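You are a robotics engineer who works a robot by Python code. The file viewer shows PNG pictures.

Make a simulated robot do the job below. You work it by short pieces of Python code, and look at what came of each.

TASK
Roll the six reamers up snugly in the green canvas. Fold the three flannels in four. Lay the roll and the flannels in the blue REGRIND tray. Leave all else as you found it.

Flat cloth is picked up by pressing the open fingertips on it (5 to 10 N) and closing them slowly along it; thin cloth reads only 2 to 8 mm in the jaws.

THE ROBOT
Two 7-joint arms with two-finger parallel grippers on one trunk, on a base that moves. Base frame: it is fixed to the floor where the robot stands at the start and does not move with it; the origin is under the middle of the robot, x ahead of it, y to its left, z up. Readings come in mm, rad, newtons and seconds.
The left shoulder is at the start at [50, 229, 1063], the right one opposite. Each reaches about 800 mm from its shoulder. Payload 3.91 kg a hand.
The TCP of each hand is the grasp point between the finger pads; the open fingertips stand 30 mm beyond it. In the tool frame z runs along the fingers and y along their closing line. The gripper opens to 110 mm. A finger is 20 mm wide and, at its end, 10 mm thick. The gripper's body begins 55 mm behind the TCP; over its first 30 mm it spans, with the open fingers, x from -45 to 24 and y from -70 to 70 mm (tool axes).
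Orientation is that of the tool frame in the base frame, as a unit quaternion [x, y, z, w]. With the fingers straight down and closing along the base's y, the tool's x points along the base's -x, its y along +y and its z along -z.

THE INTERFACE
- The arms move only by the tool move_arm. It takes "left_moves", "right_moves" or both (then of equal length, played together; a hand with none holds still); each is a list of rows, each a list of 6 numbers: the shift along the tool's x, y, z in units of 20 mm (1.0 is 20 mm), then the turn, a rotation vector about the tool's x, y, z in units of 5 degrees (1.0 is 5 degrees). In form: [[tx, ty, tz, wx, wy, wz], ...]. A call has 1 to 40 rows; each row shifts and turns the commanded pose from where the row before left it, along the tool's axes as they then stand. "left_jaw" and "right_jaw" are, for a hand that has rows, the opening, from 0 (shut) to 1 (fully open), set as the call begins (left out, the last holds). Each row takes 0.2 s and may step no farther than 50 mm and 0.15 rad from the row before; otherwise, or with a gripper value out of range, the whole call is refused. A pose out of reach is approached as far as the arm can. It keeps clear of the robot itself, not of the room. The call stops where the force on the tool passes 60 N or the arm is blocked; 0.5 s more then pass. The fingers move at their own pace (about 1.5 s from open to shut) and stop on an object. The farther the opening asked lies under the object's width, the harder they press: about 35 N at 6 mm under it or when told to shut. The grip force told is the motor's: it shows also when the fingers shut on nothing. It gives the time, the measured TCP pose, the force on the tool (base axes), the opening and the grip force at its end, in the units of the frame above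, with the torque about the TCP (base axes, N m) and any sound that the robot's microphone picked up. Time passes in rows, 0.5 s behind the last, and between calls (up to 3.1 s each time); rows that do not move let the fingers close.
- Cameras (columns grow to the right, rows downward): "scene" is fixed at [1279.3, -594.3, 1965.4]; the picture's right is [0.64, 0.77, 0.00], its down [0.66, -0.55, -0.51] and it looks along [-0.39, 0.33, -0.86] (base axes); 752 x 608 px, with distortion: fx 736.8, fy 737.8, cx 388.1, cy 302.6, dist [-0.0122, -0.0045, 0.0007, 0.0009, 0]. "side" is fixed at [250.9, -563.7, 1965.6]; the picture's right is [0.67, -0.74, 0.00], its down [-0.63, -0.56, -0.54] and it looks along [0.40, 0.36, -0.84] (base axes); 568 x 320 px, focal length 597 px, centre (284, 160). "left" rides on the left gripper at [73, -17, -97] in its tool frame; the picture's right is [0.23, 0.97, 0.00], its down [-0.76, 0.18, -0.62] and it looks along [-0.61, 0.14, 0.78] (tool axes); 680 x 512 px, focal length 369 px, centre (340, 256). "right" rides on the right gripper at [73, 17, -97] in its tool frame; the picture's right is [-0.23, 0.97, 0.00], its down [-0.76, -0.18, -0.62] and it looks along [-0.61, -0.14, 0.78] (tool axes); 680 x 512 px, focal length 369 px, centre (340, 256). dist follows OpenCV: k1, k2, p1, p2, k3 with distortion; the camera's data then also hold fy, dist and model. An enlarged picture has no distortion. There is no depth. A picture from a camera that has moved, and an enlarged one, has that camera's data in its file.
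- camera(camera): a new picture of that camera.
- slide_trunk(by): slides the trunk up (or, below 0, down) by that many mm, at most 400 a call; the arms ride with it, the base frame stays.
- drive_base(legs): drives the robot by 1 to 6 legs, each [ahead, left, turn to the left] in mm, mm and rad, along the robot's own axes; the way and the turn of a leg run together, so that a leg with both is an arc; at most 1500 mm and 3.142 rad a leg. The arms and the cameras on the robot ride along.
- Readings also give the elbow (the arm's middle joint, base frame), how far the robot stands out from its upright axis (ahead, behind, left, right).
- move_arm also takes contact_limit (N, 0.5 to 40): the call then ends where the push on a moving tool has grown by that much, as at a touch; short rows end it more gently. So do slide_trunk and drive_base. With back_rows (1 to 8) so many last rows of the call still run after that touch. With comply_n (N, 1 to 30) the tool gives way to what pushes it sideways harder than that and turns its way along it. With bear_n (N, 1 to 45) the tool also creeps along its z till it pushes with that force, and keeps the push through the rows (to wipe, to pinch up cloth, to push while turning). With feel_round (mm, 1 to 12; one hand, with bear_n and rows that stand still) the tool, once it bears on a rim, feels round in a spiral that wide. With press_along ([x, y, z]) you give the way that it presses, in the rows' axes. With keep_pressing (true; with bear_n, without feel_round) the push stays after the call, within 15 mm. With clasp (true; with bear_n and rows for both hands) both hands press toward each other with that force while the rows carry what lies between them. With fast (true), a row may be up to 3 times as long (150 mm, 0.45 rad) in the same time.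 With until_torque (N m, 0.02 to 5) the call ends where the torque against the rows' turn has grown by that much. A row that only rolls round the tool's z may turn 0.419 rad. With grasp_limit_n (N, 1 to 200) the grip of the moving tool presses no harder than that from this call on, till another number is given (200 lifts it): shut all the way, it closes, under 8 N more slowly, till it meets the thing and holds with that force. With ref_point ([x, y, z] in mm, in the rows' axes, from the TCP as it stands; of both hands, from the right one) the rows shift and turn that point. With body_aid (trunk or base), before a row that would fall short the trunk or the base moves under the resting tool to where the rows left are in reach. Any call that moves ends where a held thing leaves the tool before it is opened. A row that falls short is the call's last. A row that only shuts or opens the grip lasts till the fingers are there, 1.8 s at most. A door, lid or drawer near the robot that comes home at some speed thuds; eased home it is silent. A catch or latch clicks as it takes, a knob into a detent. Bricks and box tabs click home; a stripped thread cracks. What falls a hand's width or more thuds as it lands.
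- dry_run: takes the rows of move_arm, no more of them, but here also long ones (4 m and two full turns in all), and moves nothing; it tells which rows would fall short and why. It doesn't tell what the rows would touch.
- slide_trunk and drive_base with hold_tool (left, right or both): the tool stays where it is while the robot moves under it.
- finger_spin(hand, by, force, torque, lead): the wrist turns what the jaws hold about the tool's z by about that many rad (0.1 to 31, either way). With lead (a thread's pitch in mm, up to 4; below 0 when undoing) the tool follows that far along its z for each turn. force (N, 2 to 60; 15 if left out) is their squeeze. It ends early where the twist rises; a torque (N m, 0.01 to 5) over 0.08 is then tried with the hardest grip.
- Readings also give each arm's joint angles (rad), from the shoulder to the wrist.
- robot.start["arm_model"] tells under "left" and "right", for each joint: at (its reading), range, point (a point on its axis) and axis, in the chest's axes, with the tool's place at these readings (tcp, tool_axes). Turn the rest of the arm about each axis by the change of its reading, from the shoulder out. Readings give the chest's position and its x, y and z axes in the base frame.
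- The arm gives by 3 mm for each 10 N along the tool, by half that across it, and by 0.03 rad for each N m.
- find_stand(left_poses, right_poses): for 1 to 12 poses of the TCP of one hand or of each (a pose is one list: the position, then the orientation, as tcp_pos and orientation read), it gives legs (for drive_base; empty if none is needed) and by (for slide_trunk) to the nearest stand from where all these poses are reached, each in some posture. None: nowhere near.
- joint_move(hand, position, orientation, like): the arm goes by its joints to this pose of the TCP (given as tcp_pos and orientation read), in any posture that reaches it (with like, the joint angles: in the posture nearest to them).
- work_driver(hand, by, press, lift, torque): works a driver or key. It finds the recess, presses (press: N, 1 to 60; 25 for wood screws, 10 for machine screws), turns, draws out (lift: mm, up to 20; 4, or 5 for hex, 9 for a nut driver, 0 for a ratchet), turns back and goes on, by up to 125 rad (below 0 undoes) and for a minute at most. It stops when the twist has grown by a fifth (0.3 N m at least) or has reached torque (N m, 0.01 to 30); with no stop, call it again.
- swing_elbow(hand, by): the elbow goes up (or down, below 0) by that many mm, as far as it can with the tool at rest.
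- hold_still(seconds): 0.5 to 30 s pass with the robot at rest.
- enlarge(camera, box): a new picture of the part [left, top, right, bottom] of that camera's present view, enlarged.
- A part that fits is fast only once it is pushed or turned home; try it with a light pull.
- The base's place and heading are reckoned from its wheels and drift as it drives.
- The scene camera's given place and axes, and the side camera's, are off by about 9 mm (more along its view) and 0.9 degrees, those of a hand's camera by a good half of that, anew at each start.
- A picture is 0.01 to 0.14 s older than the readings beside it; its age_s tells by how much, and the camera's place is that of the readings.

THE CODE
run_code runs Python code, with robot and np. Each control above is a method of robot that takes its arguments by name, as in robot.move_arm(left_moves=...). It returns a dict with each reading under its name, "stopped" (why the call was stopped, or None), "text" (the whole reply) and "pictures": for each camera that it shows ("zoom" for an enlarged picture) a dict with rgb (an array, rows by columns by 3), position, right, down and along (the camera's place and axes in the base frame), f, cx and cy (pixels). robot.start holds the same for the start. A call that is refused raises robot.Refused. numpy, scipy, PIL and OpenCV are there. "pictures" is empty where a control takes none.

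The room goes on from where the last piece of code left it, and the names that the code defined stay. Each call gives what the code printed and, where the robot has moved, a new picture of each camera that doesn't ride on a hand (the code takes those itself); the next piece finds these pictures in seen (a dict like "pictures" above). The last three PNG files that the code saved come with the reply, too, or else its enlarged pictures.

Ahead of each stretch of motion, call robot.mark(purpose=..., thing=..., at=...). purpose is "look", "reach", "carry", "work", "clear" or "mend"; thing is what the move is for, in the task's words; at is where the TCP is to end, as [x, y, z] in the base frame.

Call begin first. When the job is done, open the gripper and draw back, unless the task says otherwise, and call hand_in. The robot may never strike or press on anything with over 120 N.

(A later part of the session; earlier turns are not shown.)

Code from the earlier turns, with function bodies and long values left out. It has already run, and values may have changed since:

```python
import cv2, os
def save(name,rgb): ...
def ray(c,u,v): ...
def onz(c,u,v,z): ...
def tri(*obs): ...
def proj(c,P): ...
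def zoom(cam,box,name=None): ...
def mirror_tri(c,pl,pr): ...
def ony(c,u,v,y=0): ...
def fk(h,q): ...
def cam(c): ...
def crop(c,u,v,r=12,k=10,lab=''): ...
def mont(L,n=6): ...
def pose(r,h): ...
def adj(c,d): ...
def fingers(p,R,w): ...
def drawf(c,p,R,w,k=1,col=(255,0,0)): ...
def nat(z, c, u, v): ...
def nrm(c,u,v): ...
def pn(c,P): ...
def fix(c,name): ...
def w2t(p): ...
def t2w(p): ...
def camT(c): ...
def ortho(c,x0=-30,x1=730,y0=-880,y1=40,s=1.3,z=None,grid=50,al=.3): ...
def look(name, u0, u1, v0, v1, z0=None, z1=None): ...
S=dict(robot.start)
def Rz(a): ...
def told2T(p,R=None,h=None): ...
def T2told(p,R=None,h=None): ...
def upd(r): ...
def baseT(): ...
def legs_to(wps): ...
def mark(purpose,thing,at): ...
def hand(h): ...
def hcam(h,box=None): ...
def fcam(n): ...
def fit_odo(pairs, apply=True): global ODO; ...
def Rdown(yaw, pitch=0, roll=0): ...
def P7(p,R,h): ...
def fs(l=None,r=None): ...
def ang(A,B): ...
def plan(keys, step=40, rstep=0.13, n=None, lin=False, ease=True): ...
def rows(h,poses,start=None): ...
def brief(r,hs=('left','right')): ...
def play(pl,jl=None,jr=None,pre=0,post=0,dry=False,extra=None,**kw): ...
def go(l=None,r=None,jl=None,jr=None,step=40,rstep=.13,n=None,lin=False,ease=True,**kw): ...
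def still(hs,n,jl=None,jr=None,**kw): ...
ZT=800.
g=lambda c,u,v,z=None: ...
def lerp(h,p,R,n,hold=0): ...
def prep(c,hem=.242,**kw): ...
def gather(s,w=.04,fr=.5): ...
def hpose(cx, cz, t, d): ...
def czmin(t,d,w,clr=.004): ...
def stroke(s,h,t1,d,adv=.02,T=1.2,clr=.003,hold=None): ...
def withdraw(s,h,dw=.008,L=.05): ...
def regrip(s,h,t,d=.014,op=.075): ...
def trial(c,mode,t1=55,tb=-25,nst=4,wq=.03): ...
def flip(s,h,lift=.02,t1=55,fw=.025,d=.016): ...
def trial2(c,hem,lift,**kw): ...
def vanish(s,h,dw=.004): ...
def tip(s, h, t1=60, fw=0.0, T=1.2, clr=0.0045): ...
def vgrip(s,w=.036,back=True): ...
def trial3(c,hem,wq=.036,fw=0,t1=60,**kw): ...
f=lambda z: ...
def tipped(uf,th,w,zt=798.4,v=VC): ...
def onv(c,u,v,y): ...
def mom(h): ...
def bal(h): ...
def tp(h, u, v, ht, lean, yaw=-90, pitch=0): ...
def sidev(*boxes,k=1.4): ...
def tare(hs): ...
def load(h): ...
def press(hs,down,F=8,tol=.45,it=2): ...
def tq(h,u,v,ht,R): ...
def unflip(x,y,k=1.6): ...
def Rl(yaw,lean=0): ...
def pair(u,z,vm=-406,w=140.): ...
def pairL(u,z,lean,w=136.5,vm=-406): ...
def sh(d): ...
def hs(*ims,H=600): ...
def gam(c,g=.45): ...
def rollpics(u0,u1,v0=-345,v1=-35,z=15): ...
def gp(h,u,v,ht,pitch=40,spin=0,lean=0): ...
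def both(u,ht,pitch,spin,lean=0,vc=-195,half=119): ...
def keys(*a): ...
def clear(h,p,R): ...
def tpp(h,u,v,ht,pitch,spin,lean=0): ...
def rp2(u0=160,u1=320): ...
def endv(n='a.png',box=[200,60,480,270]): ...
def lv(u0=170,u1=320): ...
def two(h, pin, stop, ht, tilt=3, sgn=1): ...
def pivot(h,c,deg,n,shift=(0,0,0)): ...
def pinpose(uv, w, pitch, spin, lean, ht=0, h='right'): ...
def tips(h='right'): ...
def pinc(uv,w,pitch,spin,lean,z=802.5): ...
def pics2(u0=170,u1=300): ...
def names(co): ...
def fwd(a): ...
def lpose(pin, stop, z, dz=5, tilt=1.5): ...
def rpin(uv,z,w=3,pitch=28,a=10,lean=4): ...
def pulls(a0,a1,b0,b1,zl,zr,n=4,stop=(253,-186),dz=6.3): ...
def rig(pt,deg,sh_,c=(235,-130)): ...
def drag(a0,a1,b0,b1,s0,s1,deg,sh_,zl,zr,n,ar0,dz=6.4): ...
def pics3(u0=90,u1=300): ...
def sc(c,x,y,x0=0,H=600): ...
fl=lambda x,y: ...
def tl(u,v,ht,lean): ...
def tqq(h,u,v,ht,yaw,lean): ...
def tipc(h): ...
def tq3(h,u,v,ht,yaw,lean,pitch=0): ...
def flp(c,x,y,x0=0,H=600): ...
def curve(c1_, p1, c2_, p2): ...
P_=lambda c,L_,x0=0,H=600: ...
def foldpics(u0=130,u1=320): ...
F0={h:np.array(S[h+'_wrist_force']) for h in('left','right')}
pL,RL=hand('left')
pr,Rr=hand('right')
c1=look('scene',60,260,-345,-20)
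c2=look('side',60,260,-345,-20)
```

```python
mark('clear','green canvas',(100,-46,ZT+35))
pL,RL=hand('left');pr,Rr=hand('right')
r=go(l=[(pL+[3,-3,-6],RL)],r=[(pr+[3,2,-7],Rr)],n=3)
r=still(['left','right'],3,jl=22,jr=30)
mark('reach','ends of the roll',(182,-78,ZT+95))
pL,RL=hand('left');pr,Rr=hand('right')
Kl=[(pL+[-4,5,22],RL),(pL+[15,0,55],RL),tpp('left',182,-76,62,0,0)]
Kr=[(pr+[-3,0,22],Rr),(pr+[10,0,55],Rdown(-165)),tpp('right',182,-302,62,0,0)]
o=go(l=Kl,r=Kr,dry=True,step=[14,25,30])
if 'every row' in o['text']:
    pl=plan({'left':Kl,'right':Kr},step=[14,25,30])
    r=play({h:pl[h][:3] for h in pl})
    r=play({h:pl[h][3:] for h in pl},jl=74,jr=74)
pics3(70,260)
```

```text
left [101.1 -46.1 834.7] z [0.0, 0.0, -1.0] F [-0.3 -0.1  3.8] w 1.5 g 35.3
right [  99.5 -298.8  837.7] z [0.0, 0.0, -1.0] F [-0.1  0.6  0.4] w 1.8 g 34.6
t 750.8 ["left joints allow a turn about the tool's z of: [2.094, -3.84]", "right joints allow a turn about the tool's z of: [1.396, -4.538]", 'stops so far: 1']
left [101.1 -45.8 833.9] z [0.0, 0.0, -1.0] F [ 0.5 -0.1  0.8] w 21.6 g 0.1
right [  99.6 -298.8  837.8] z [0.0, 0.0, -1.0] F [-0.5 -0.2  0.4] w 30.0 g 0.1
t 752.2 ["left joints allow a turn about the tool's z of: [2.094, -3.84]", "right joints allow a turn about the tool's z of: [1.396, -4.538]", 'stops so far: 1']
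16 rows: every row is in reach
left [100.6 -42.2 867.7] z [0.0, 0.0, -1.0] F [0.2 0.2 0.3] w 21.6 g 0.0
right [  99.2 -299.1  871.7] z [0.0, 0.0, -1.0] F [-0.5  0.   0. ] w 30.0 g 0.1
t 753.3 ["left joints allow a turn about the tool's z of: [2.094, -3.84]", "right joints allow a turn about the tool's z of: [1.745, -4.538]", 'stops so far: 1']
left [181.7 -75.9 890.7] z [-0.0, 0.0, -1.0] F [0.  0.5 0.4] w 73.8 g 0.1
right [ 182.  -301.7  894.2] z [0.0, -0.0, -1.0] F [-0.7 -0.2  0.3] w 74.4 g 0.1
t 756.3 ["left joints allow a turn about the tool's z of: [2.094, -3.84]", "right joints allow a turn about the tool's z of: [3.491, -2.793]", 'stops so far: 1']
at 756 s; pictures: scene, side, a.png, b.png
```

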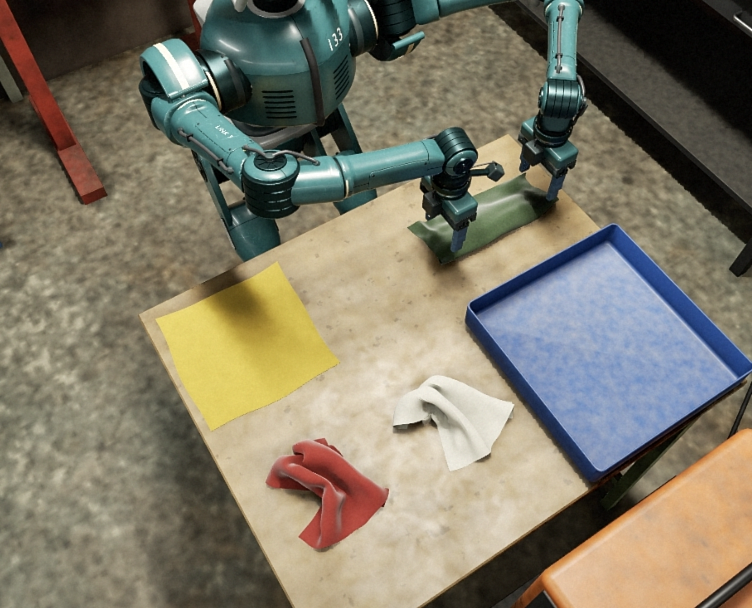

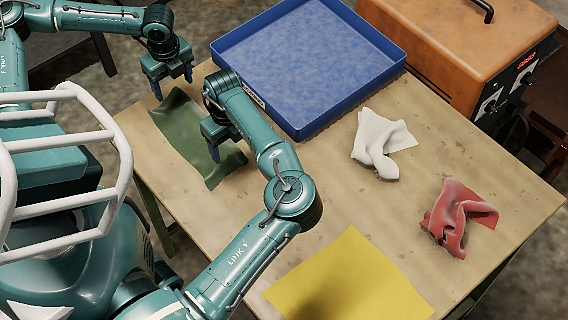

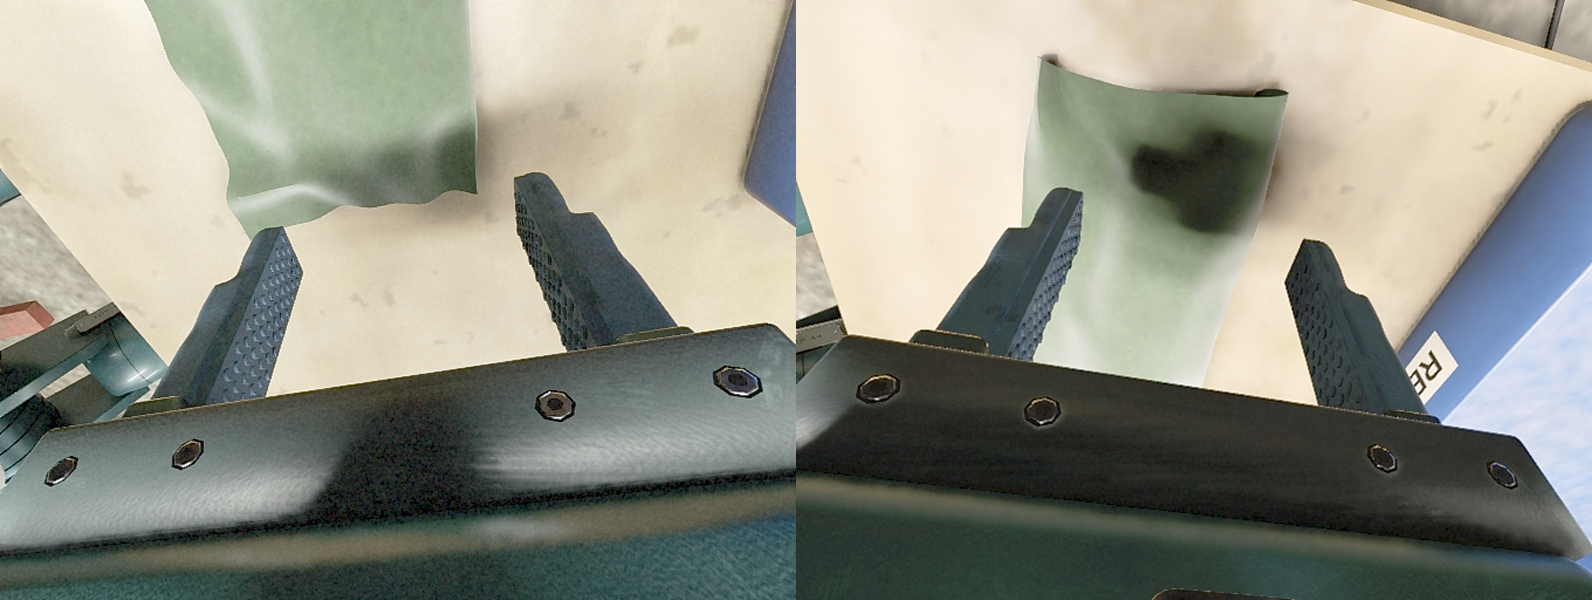

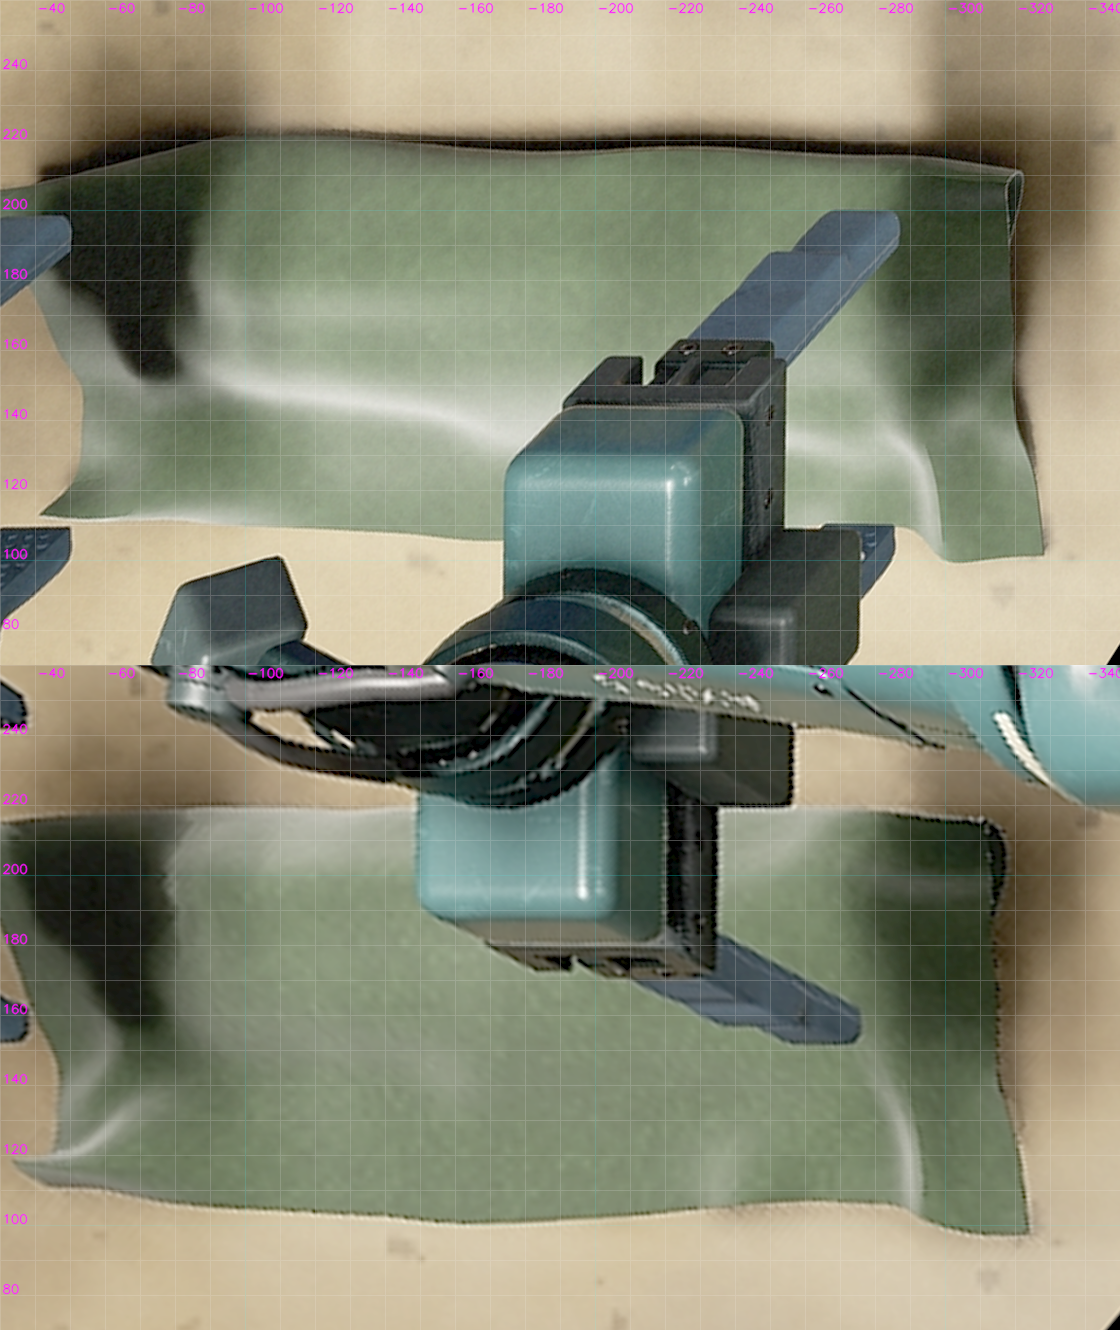

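```python
cr=hcam('right');cl=hcam('left')
a=gam({'rgb':ortho(cl,85,240,-190,-20,4.5,ZT+3,10,.15)},.55);b=gam({'rgb':ortho(cr,85,240,-340,-170,4.5,ZT+7,10,.15)},.55)
save('a.png',np.hstack([a,b]))
save('b.png',hs(gam(look('scene',90,240,-345,-240,ZT,ZT+30),.6),gam(look('side',90,240,-345,-240,ZT,ZT+30),.6),H=700))
save('c.png',hs(gam(hcam('left',[190,30,440,220]),.45),gam(hcam('right',[160,20,430,220]),.6)))
```

```text
at 756 s; pictures: a.png, c.png
```

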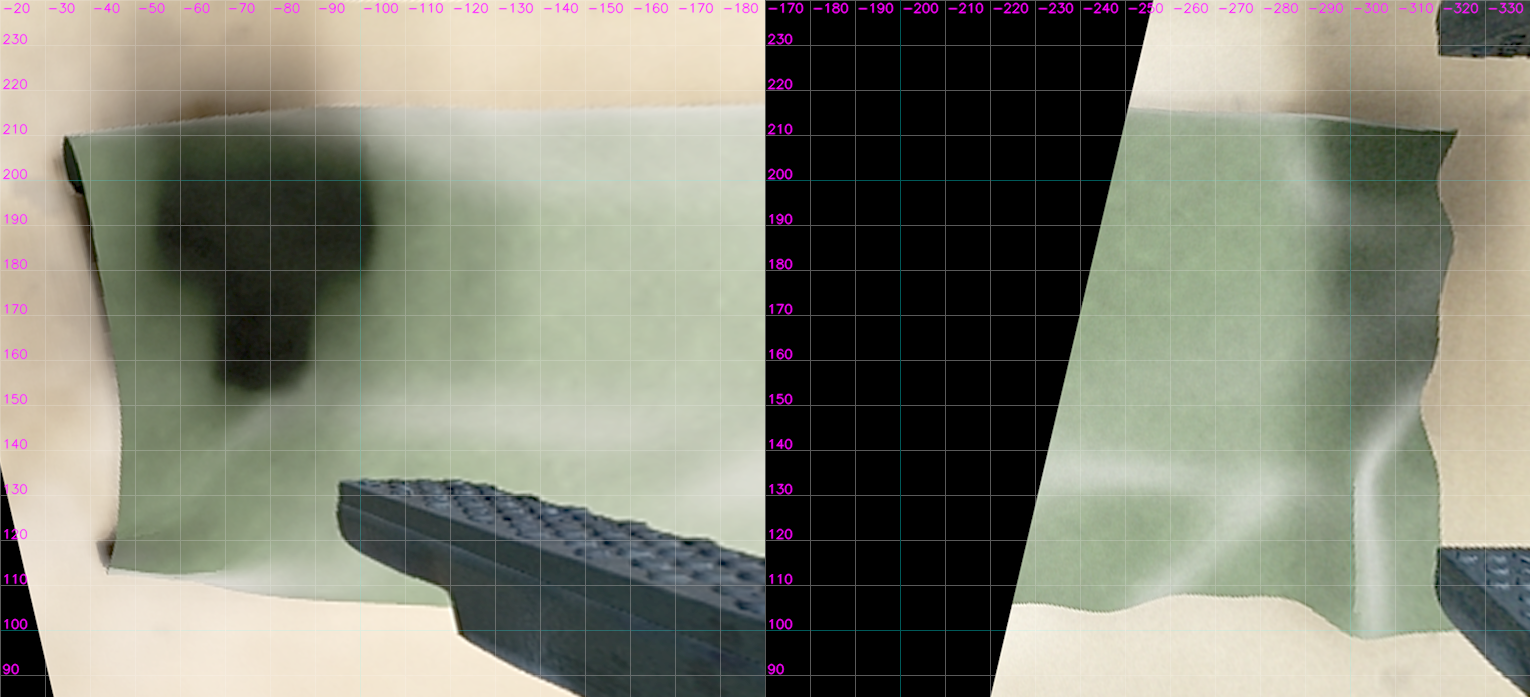

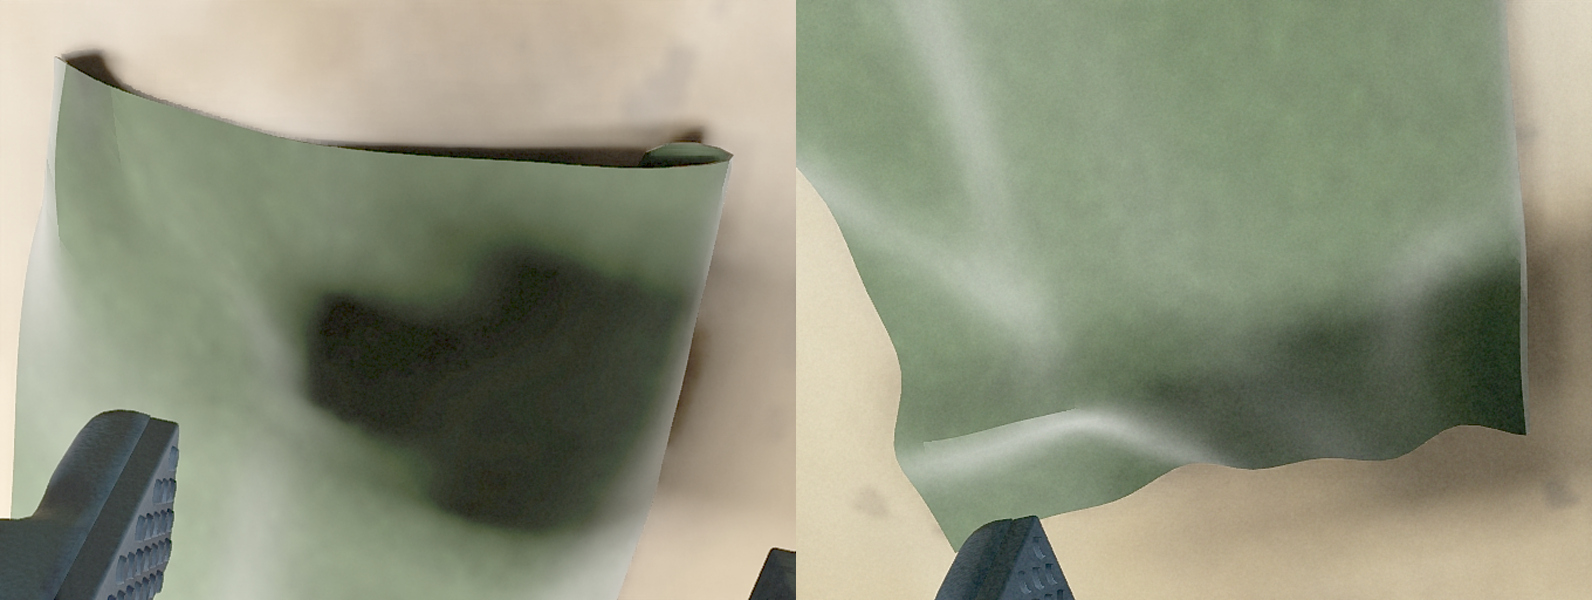

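```python
def stretch(im,lo=1,hi=99,m=None):
    g=im.astype(float);mask=(g[...,1]>g[...,0]+3)&(g[...,1]>g[...,2]+6) if m is None else m
    y=cv2.GaussianBlur(g.mean(2),(0,0),2);a,b=np.percentile(y[mask],[lo,hi])
    return np.repeat((np.clip((y-a)/(b-a),0,1)*255).astype(np.uint8)[...,None],3,2)
c1=look('scene',100,230,-330,-30,ZT,ZT+30);c2=look('side',100,230,-330,-30,ZT,ZT+30)
save('a.png',hs(gam(c1,.7),gam(c2,.7),H=620))
save('b.png',hs(stretch(c1['rgb']),stretch(c2['rgb']),H=620))
save('c.png',hs(stretch(cl['rgb']),stretch(cr['rgb'])))
print(c1['position'],c2['position'],cl['position'],cr['position'])
```

```text
[ 820.7 -840.5 1969.3] [-197.9 -939.7 1975.1] [163.7  -1.5 988.7] [ 196.9 -233.1  990. ]
at 756 s; pictures: a.png, b.png, c.png
```

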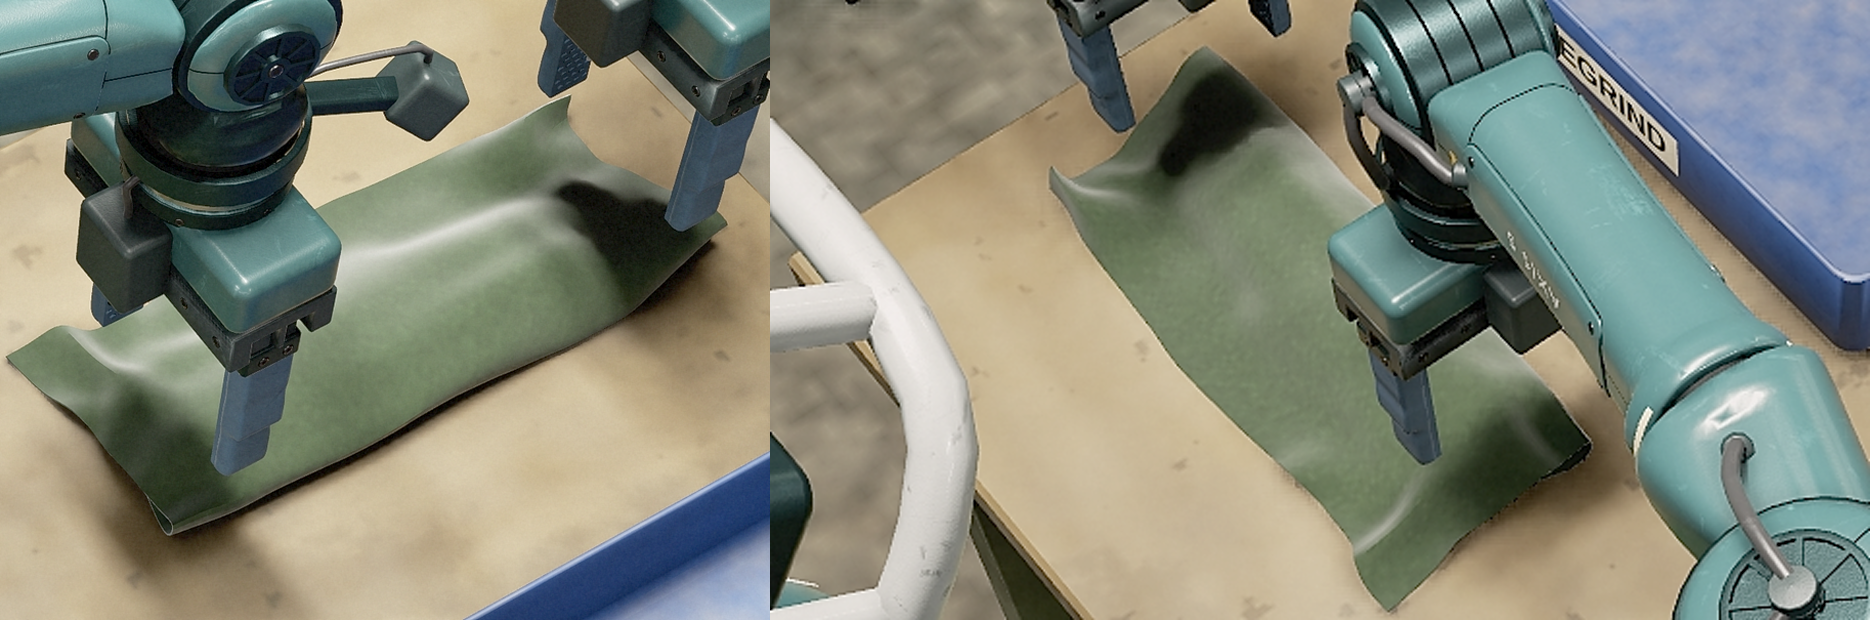

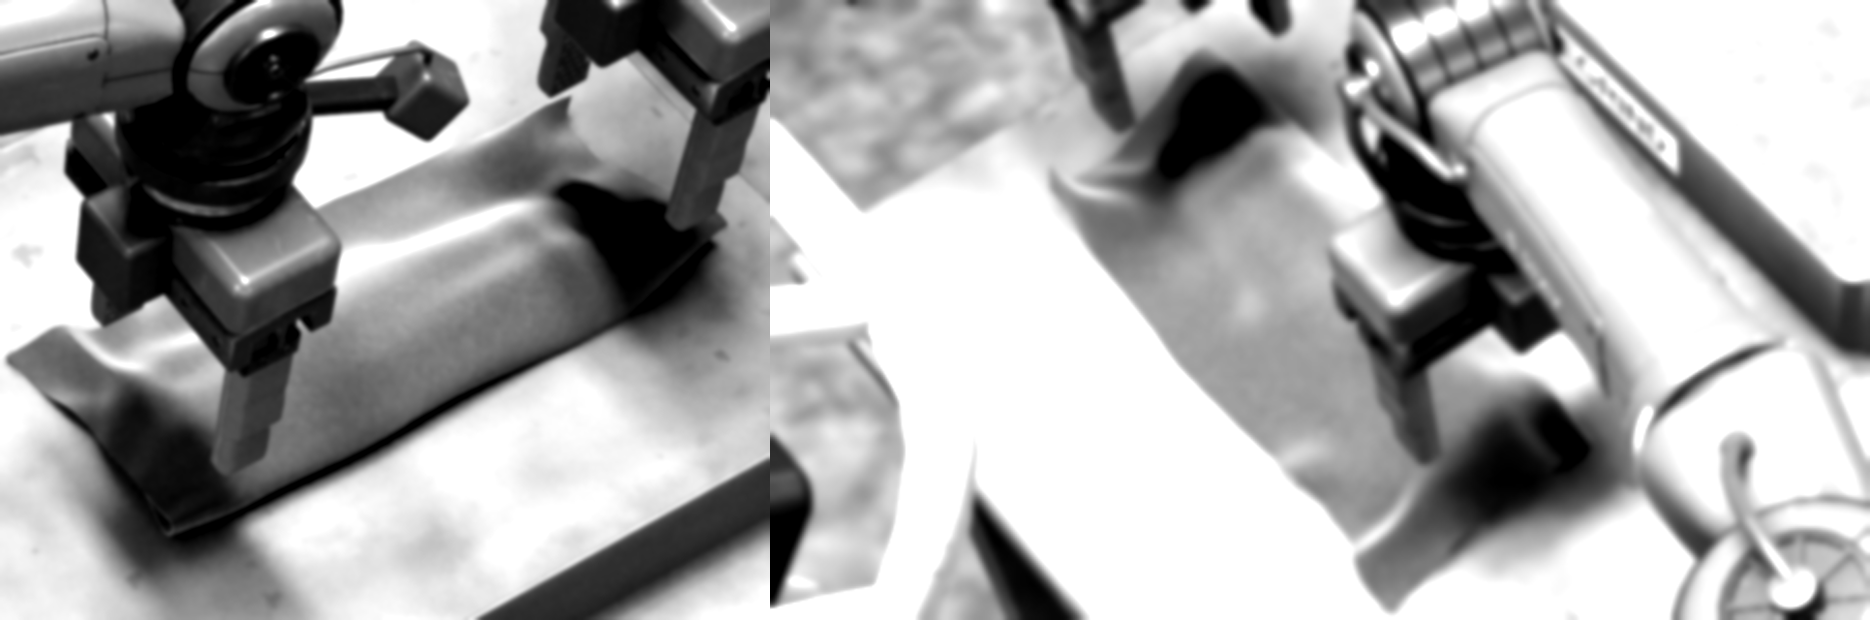

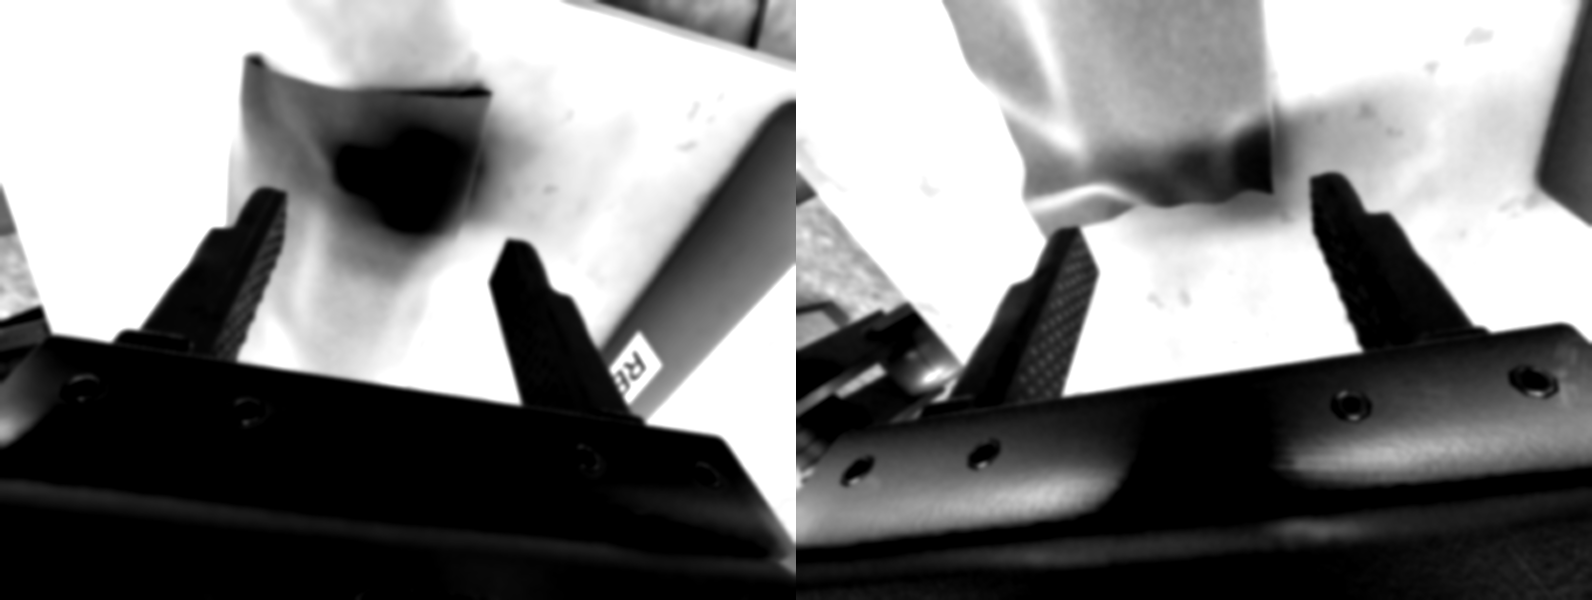

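```python
mark('reach','ends of the roll',(183,-79,ZT+32))
tare(['left','right'])
r=go(l=[tpp('left',183,-79,20,0,0),tpp('left',183,-79,4,0,0)],r=[tpp('right',181.5,-301,20,0,0),tpp('right',181.5,-301,4,0,0)],step=[25,6],jl=74,jr=75)
print(load('left'),load('right'))
pics3(70,260)
```

```text
left [182.7 -78.8 833.3] z [0.0, -0.0, -1.0] F [0.4 0.2 0.7] w 73.8 g 0.0
right [ 180.6 -300.5  837.2] z [0.0, -0.0, -1.0] F [-0.4 -0.   0.5] w 74.4 g 0.0
t 757.6 ["left joints allow a turn about the tool's z of: [2.094, -3.84]", "right joints allow a turn about the tool's z of: [3.142, -2.793]", 'stops so far: 1']
(np.float64(0.04504493139265682), np.float64(0.2992713434286258)) (np.float64(0.045634488299643755), np.float64(0.20032409772573512))
at 758 s; pictures: scene, side, a.png, b.png
```

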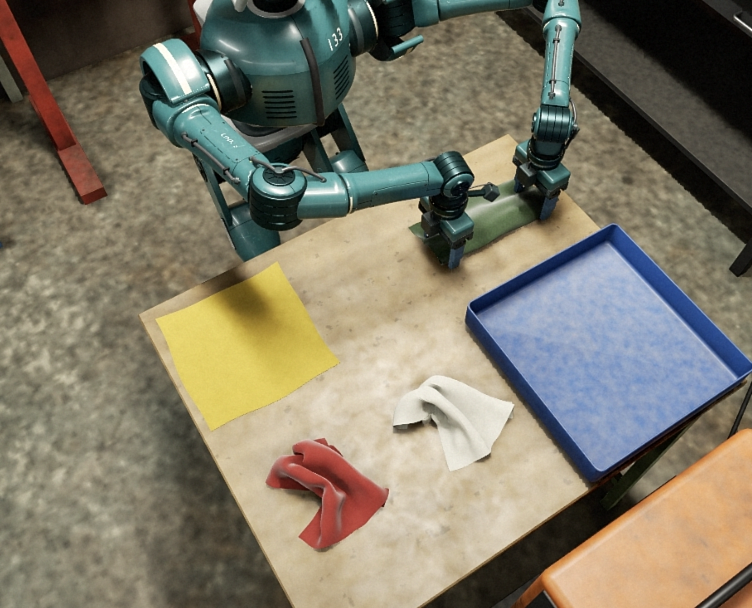

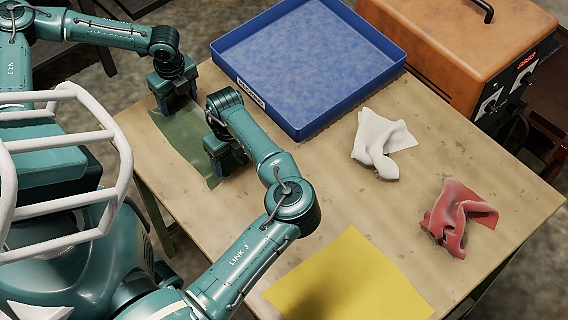

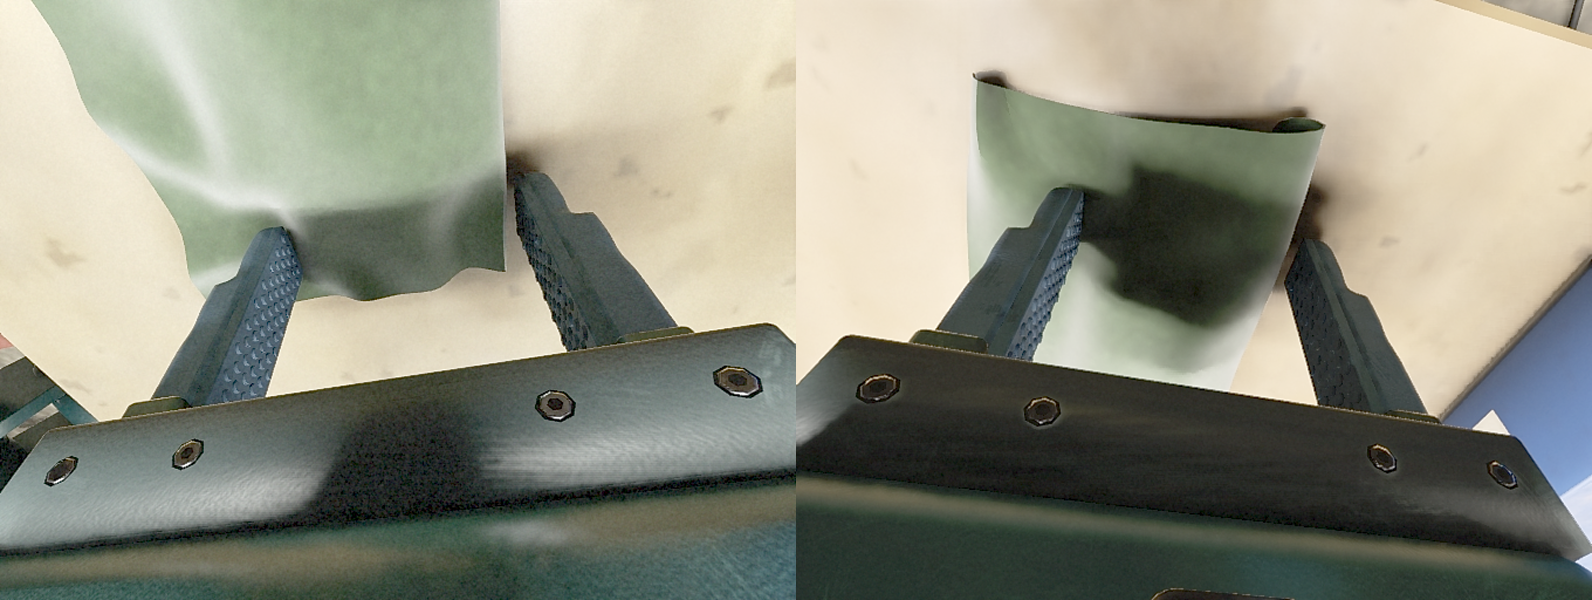

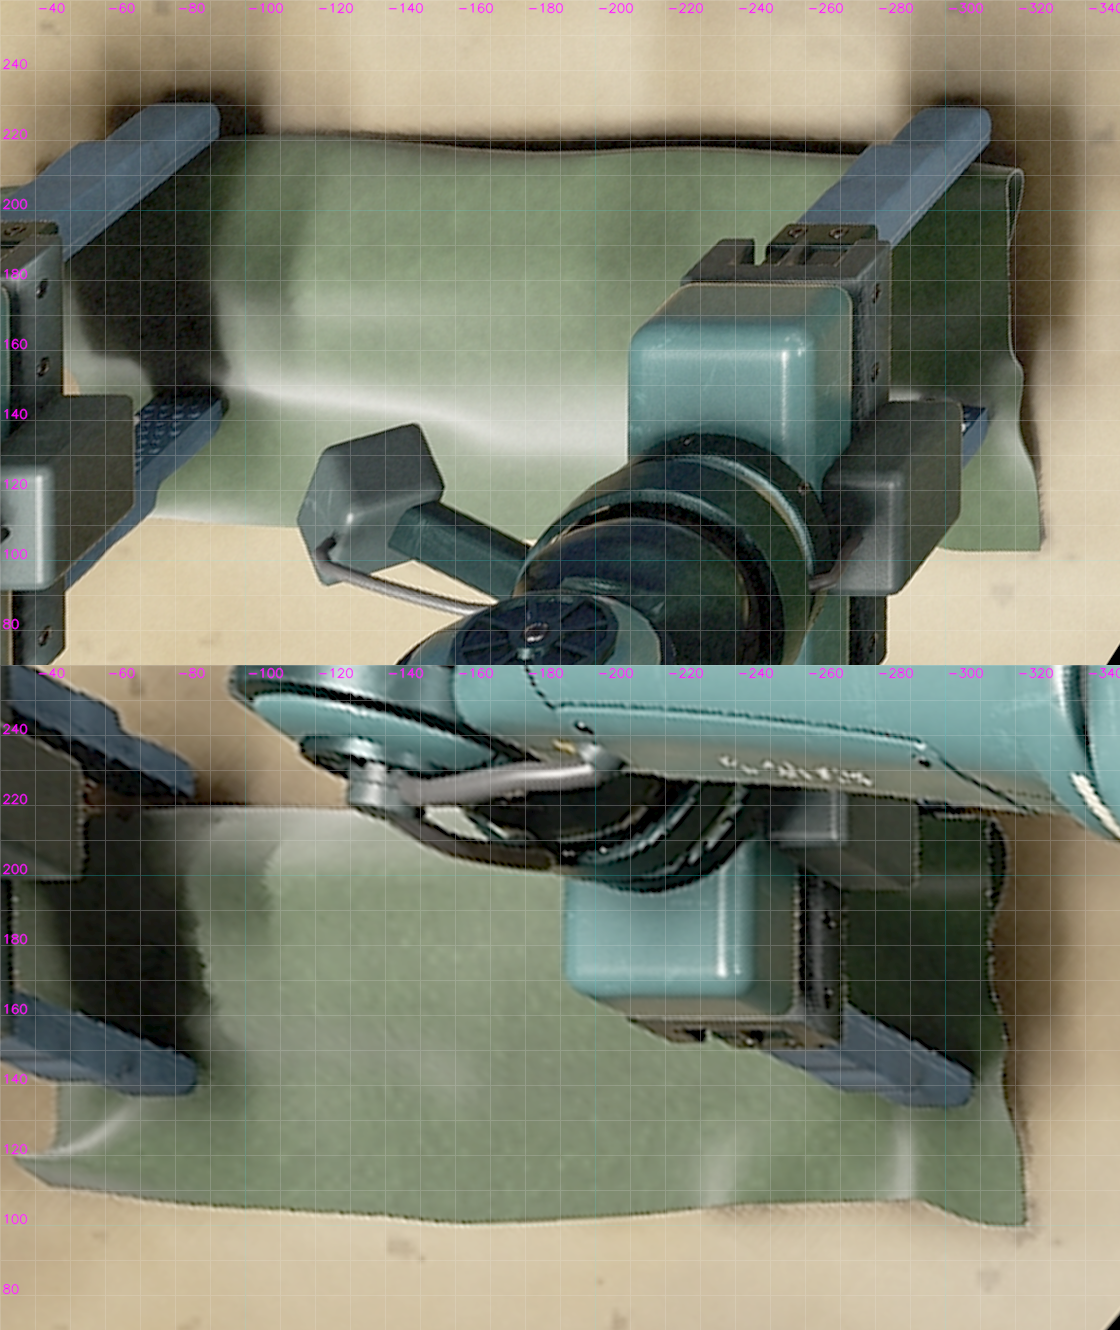

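```python
mark('work','ends of the roll',(183,-82,ZT+30))
press(['left','right'],5,F=4,it=1)
inw=lambda d:[[d*a/20,0,0,0,0,0] for a in(.4,.35,.25)]+[[0]*6]*2
r=upd(robot.move_arm(left_moves=inw(-3),right_moves=inw(0.5),left_jaw=38/110,right_jaw=38/110,bear_n=4));brief(r,['left','right'])
print(load('left'),load('right'))
pics3(70,260)
```

```text
left [183.  -79.2 828.1] z [0.0, -0.0, -1.0] F [0.8 0.8 4.7] w 73.5 g 0.2
right [ 180.9 -300.6  832.6] z [-0.0, -0.0, -1.0] F [-0.3 -0.6  5.1] w 74.4 g 0.0
t 758.8 ["left joints allow a turn about the tool's z of: [2.094, -3.84]", "right joints allow a turn about the tool's z of: [3.142, -2.793]", 'stops so far: 1']
left balance 0.97 N 4.0 corr 0.5
right balance 0.9 N 4.6 corr 0.54
left balance 0.65 N 2.4 corr 0.11
right balance 0.37 N 4.2 corr 0
left [182.5 -82.1 827.6] z [-0.01, 0.0, -1.0] F [-0.8  1.8  6.4] w 37.8 g 0.5
right [ 180.6 -300.4  832.8] z [-0.01, 0.0, -1.0] F [-0.5 -0.3  2.1] w 38.1 g 0.5
t 760.8 ["left joints allow a turn about the tool's z of: [2.094, -3.84]", "right joints allow a turn about the tool's z of: [3.142, -2.793]", 'stops so far: 1']
(np.float64(0.11281937172911582), np.float64(5.689839949553299)) (np.float64(-0.012141413690635268), np.float64(1.594627372132819))
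at 761 s; pictures: scene, side, a.png, b.png
```

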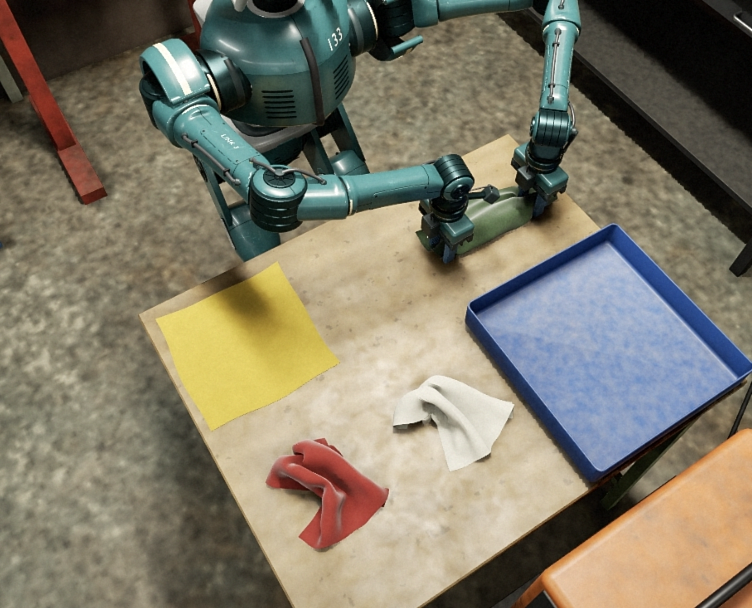

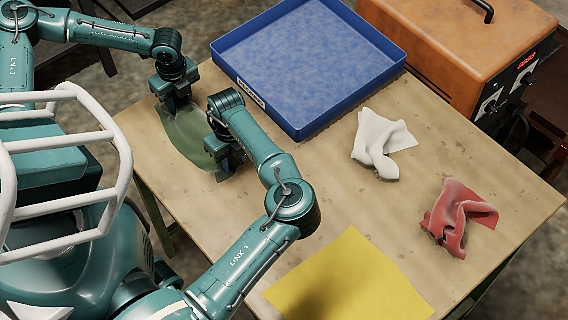

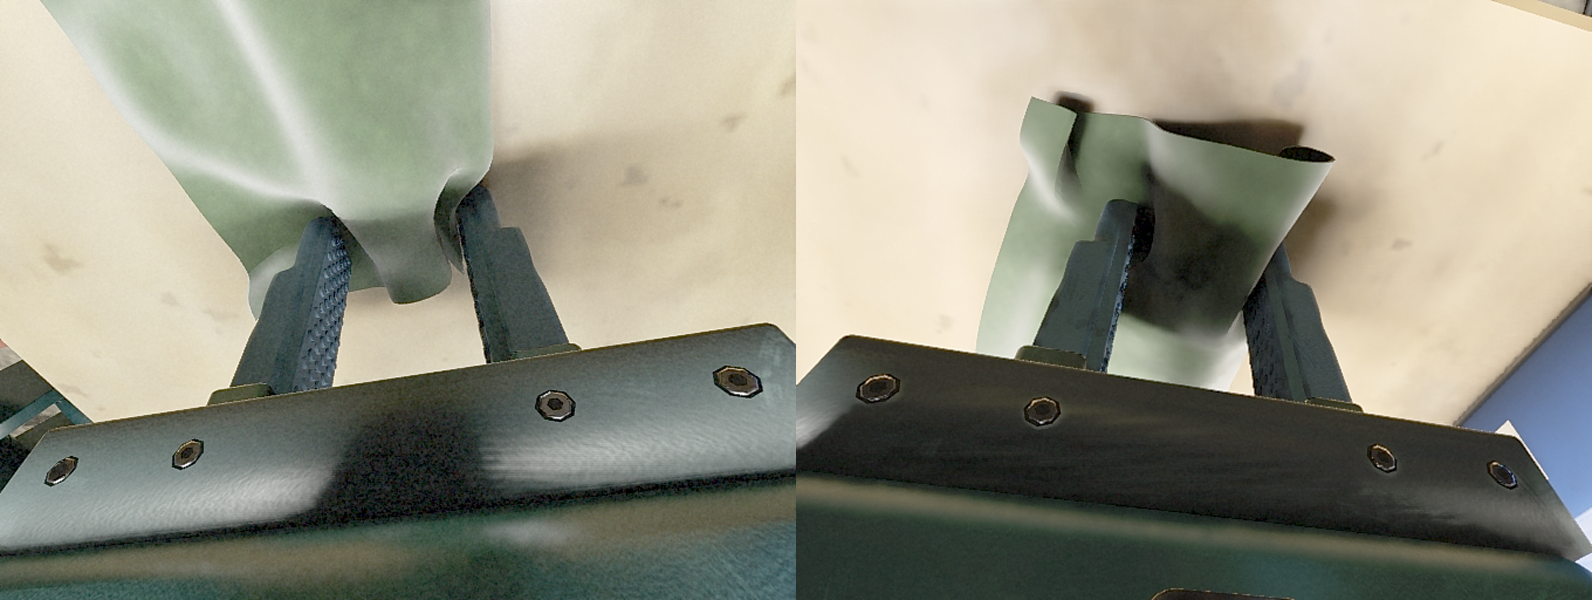

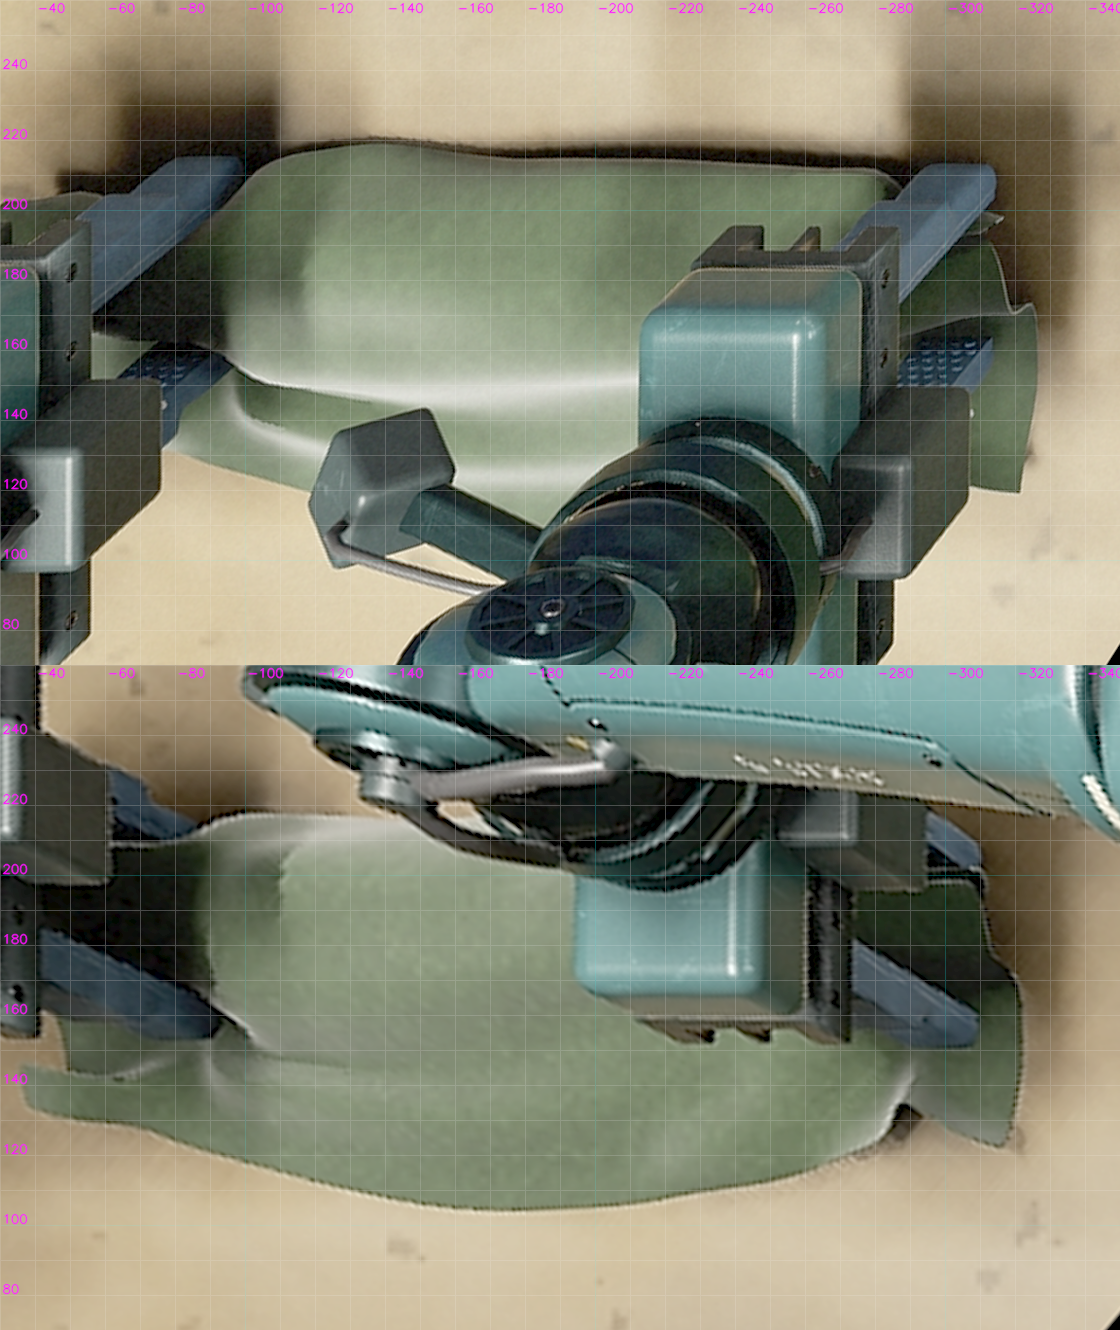

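```python
inw=lambda d,e=0:[[d*a/20,e*a/20,0,0,0,0] for a in(.4,.35,.25)]+[[0]*6]*3
r=upd(robot.move_arm(left_moves=inw(-4,1),right_moves=inw(2.5,2),left_jaw=0,right_jaw=0,bear_n=3));brief(r,['left','right'])
print(load('left'),load('right'))
pics3(70,260)
```

```text
left [184.3 -85.2 828.7] z [-0.01, -0.0, -1.0] F [1.1 1.  3.2] w 9.9 g 35.1
right [ 182.8 -298.7  834.8] z [-0.02, 0.0, -1.0] F [-1.5 -1.5  3.6] w 6.3 g 17.9
t 762.6 ["left joints allow a turn about the tool's z of: [2.094, -3.84]", "right joints allow a turn about the tool's z of: [3.142, -2.793]", 'stops so far: 1']
(np.float64(0.05689527059655558), np.float64(2.511008516346997)) (np.float64(0.03272112911822951), np.float64(3.076269735585905))
at 763 s; pictures: scene, side, a.png, b.png
```

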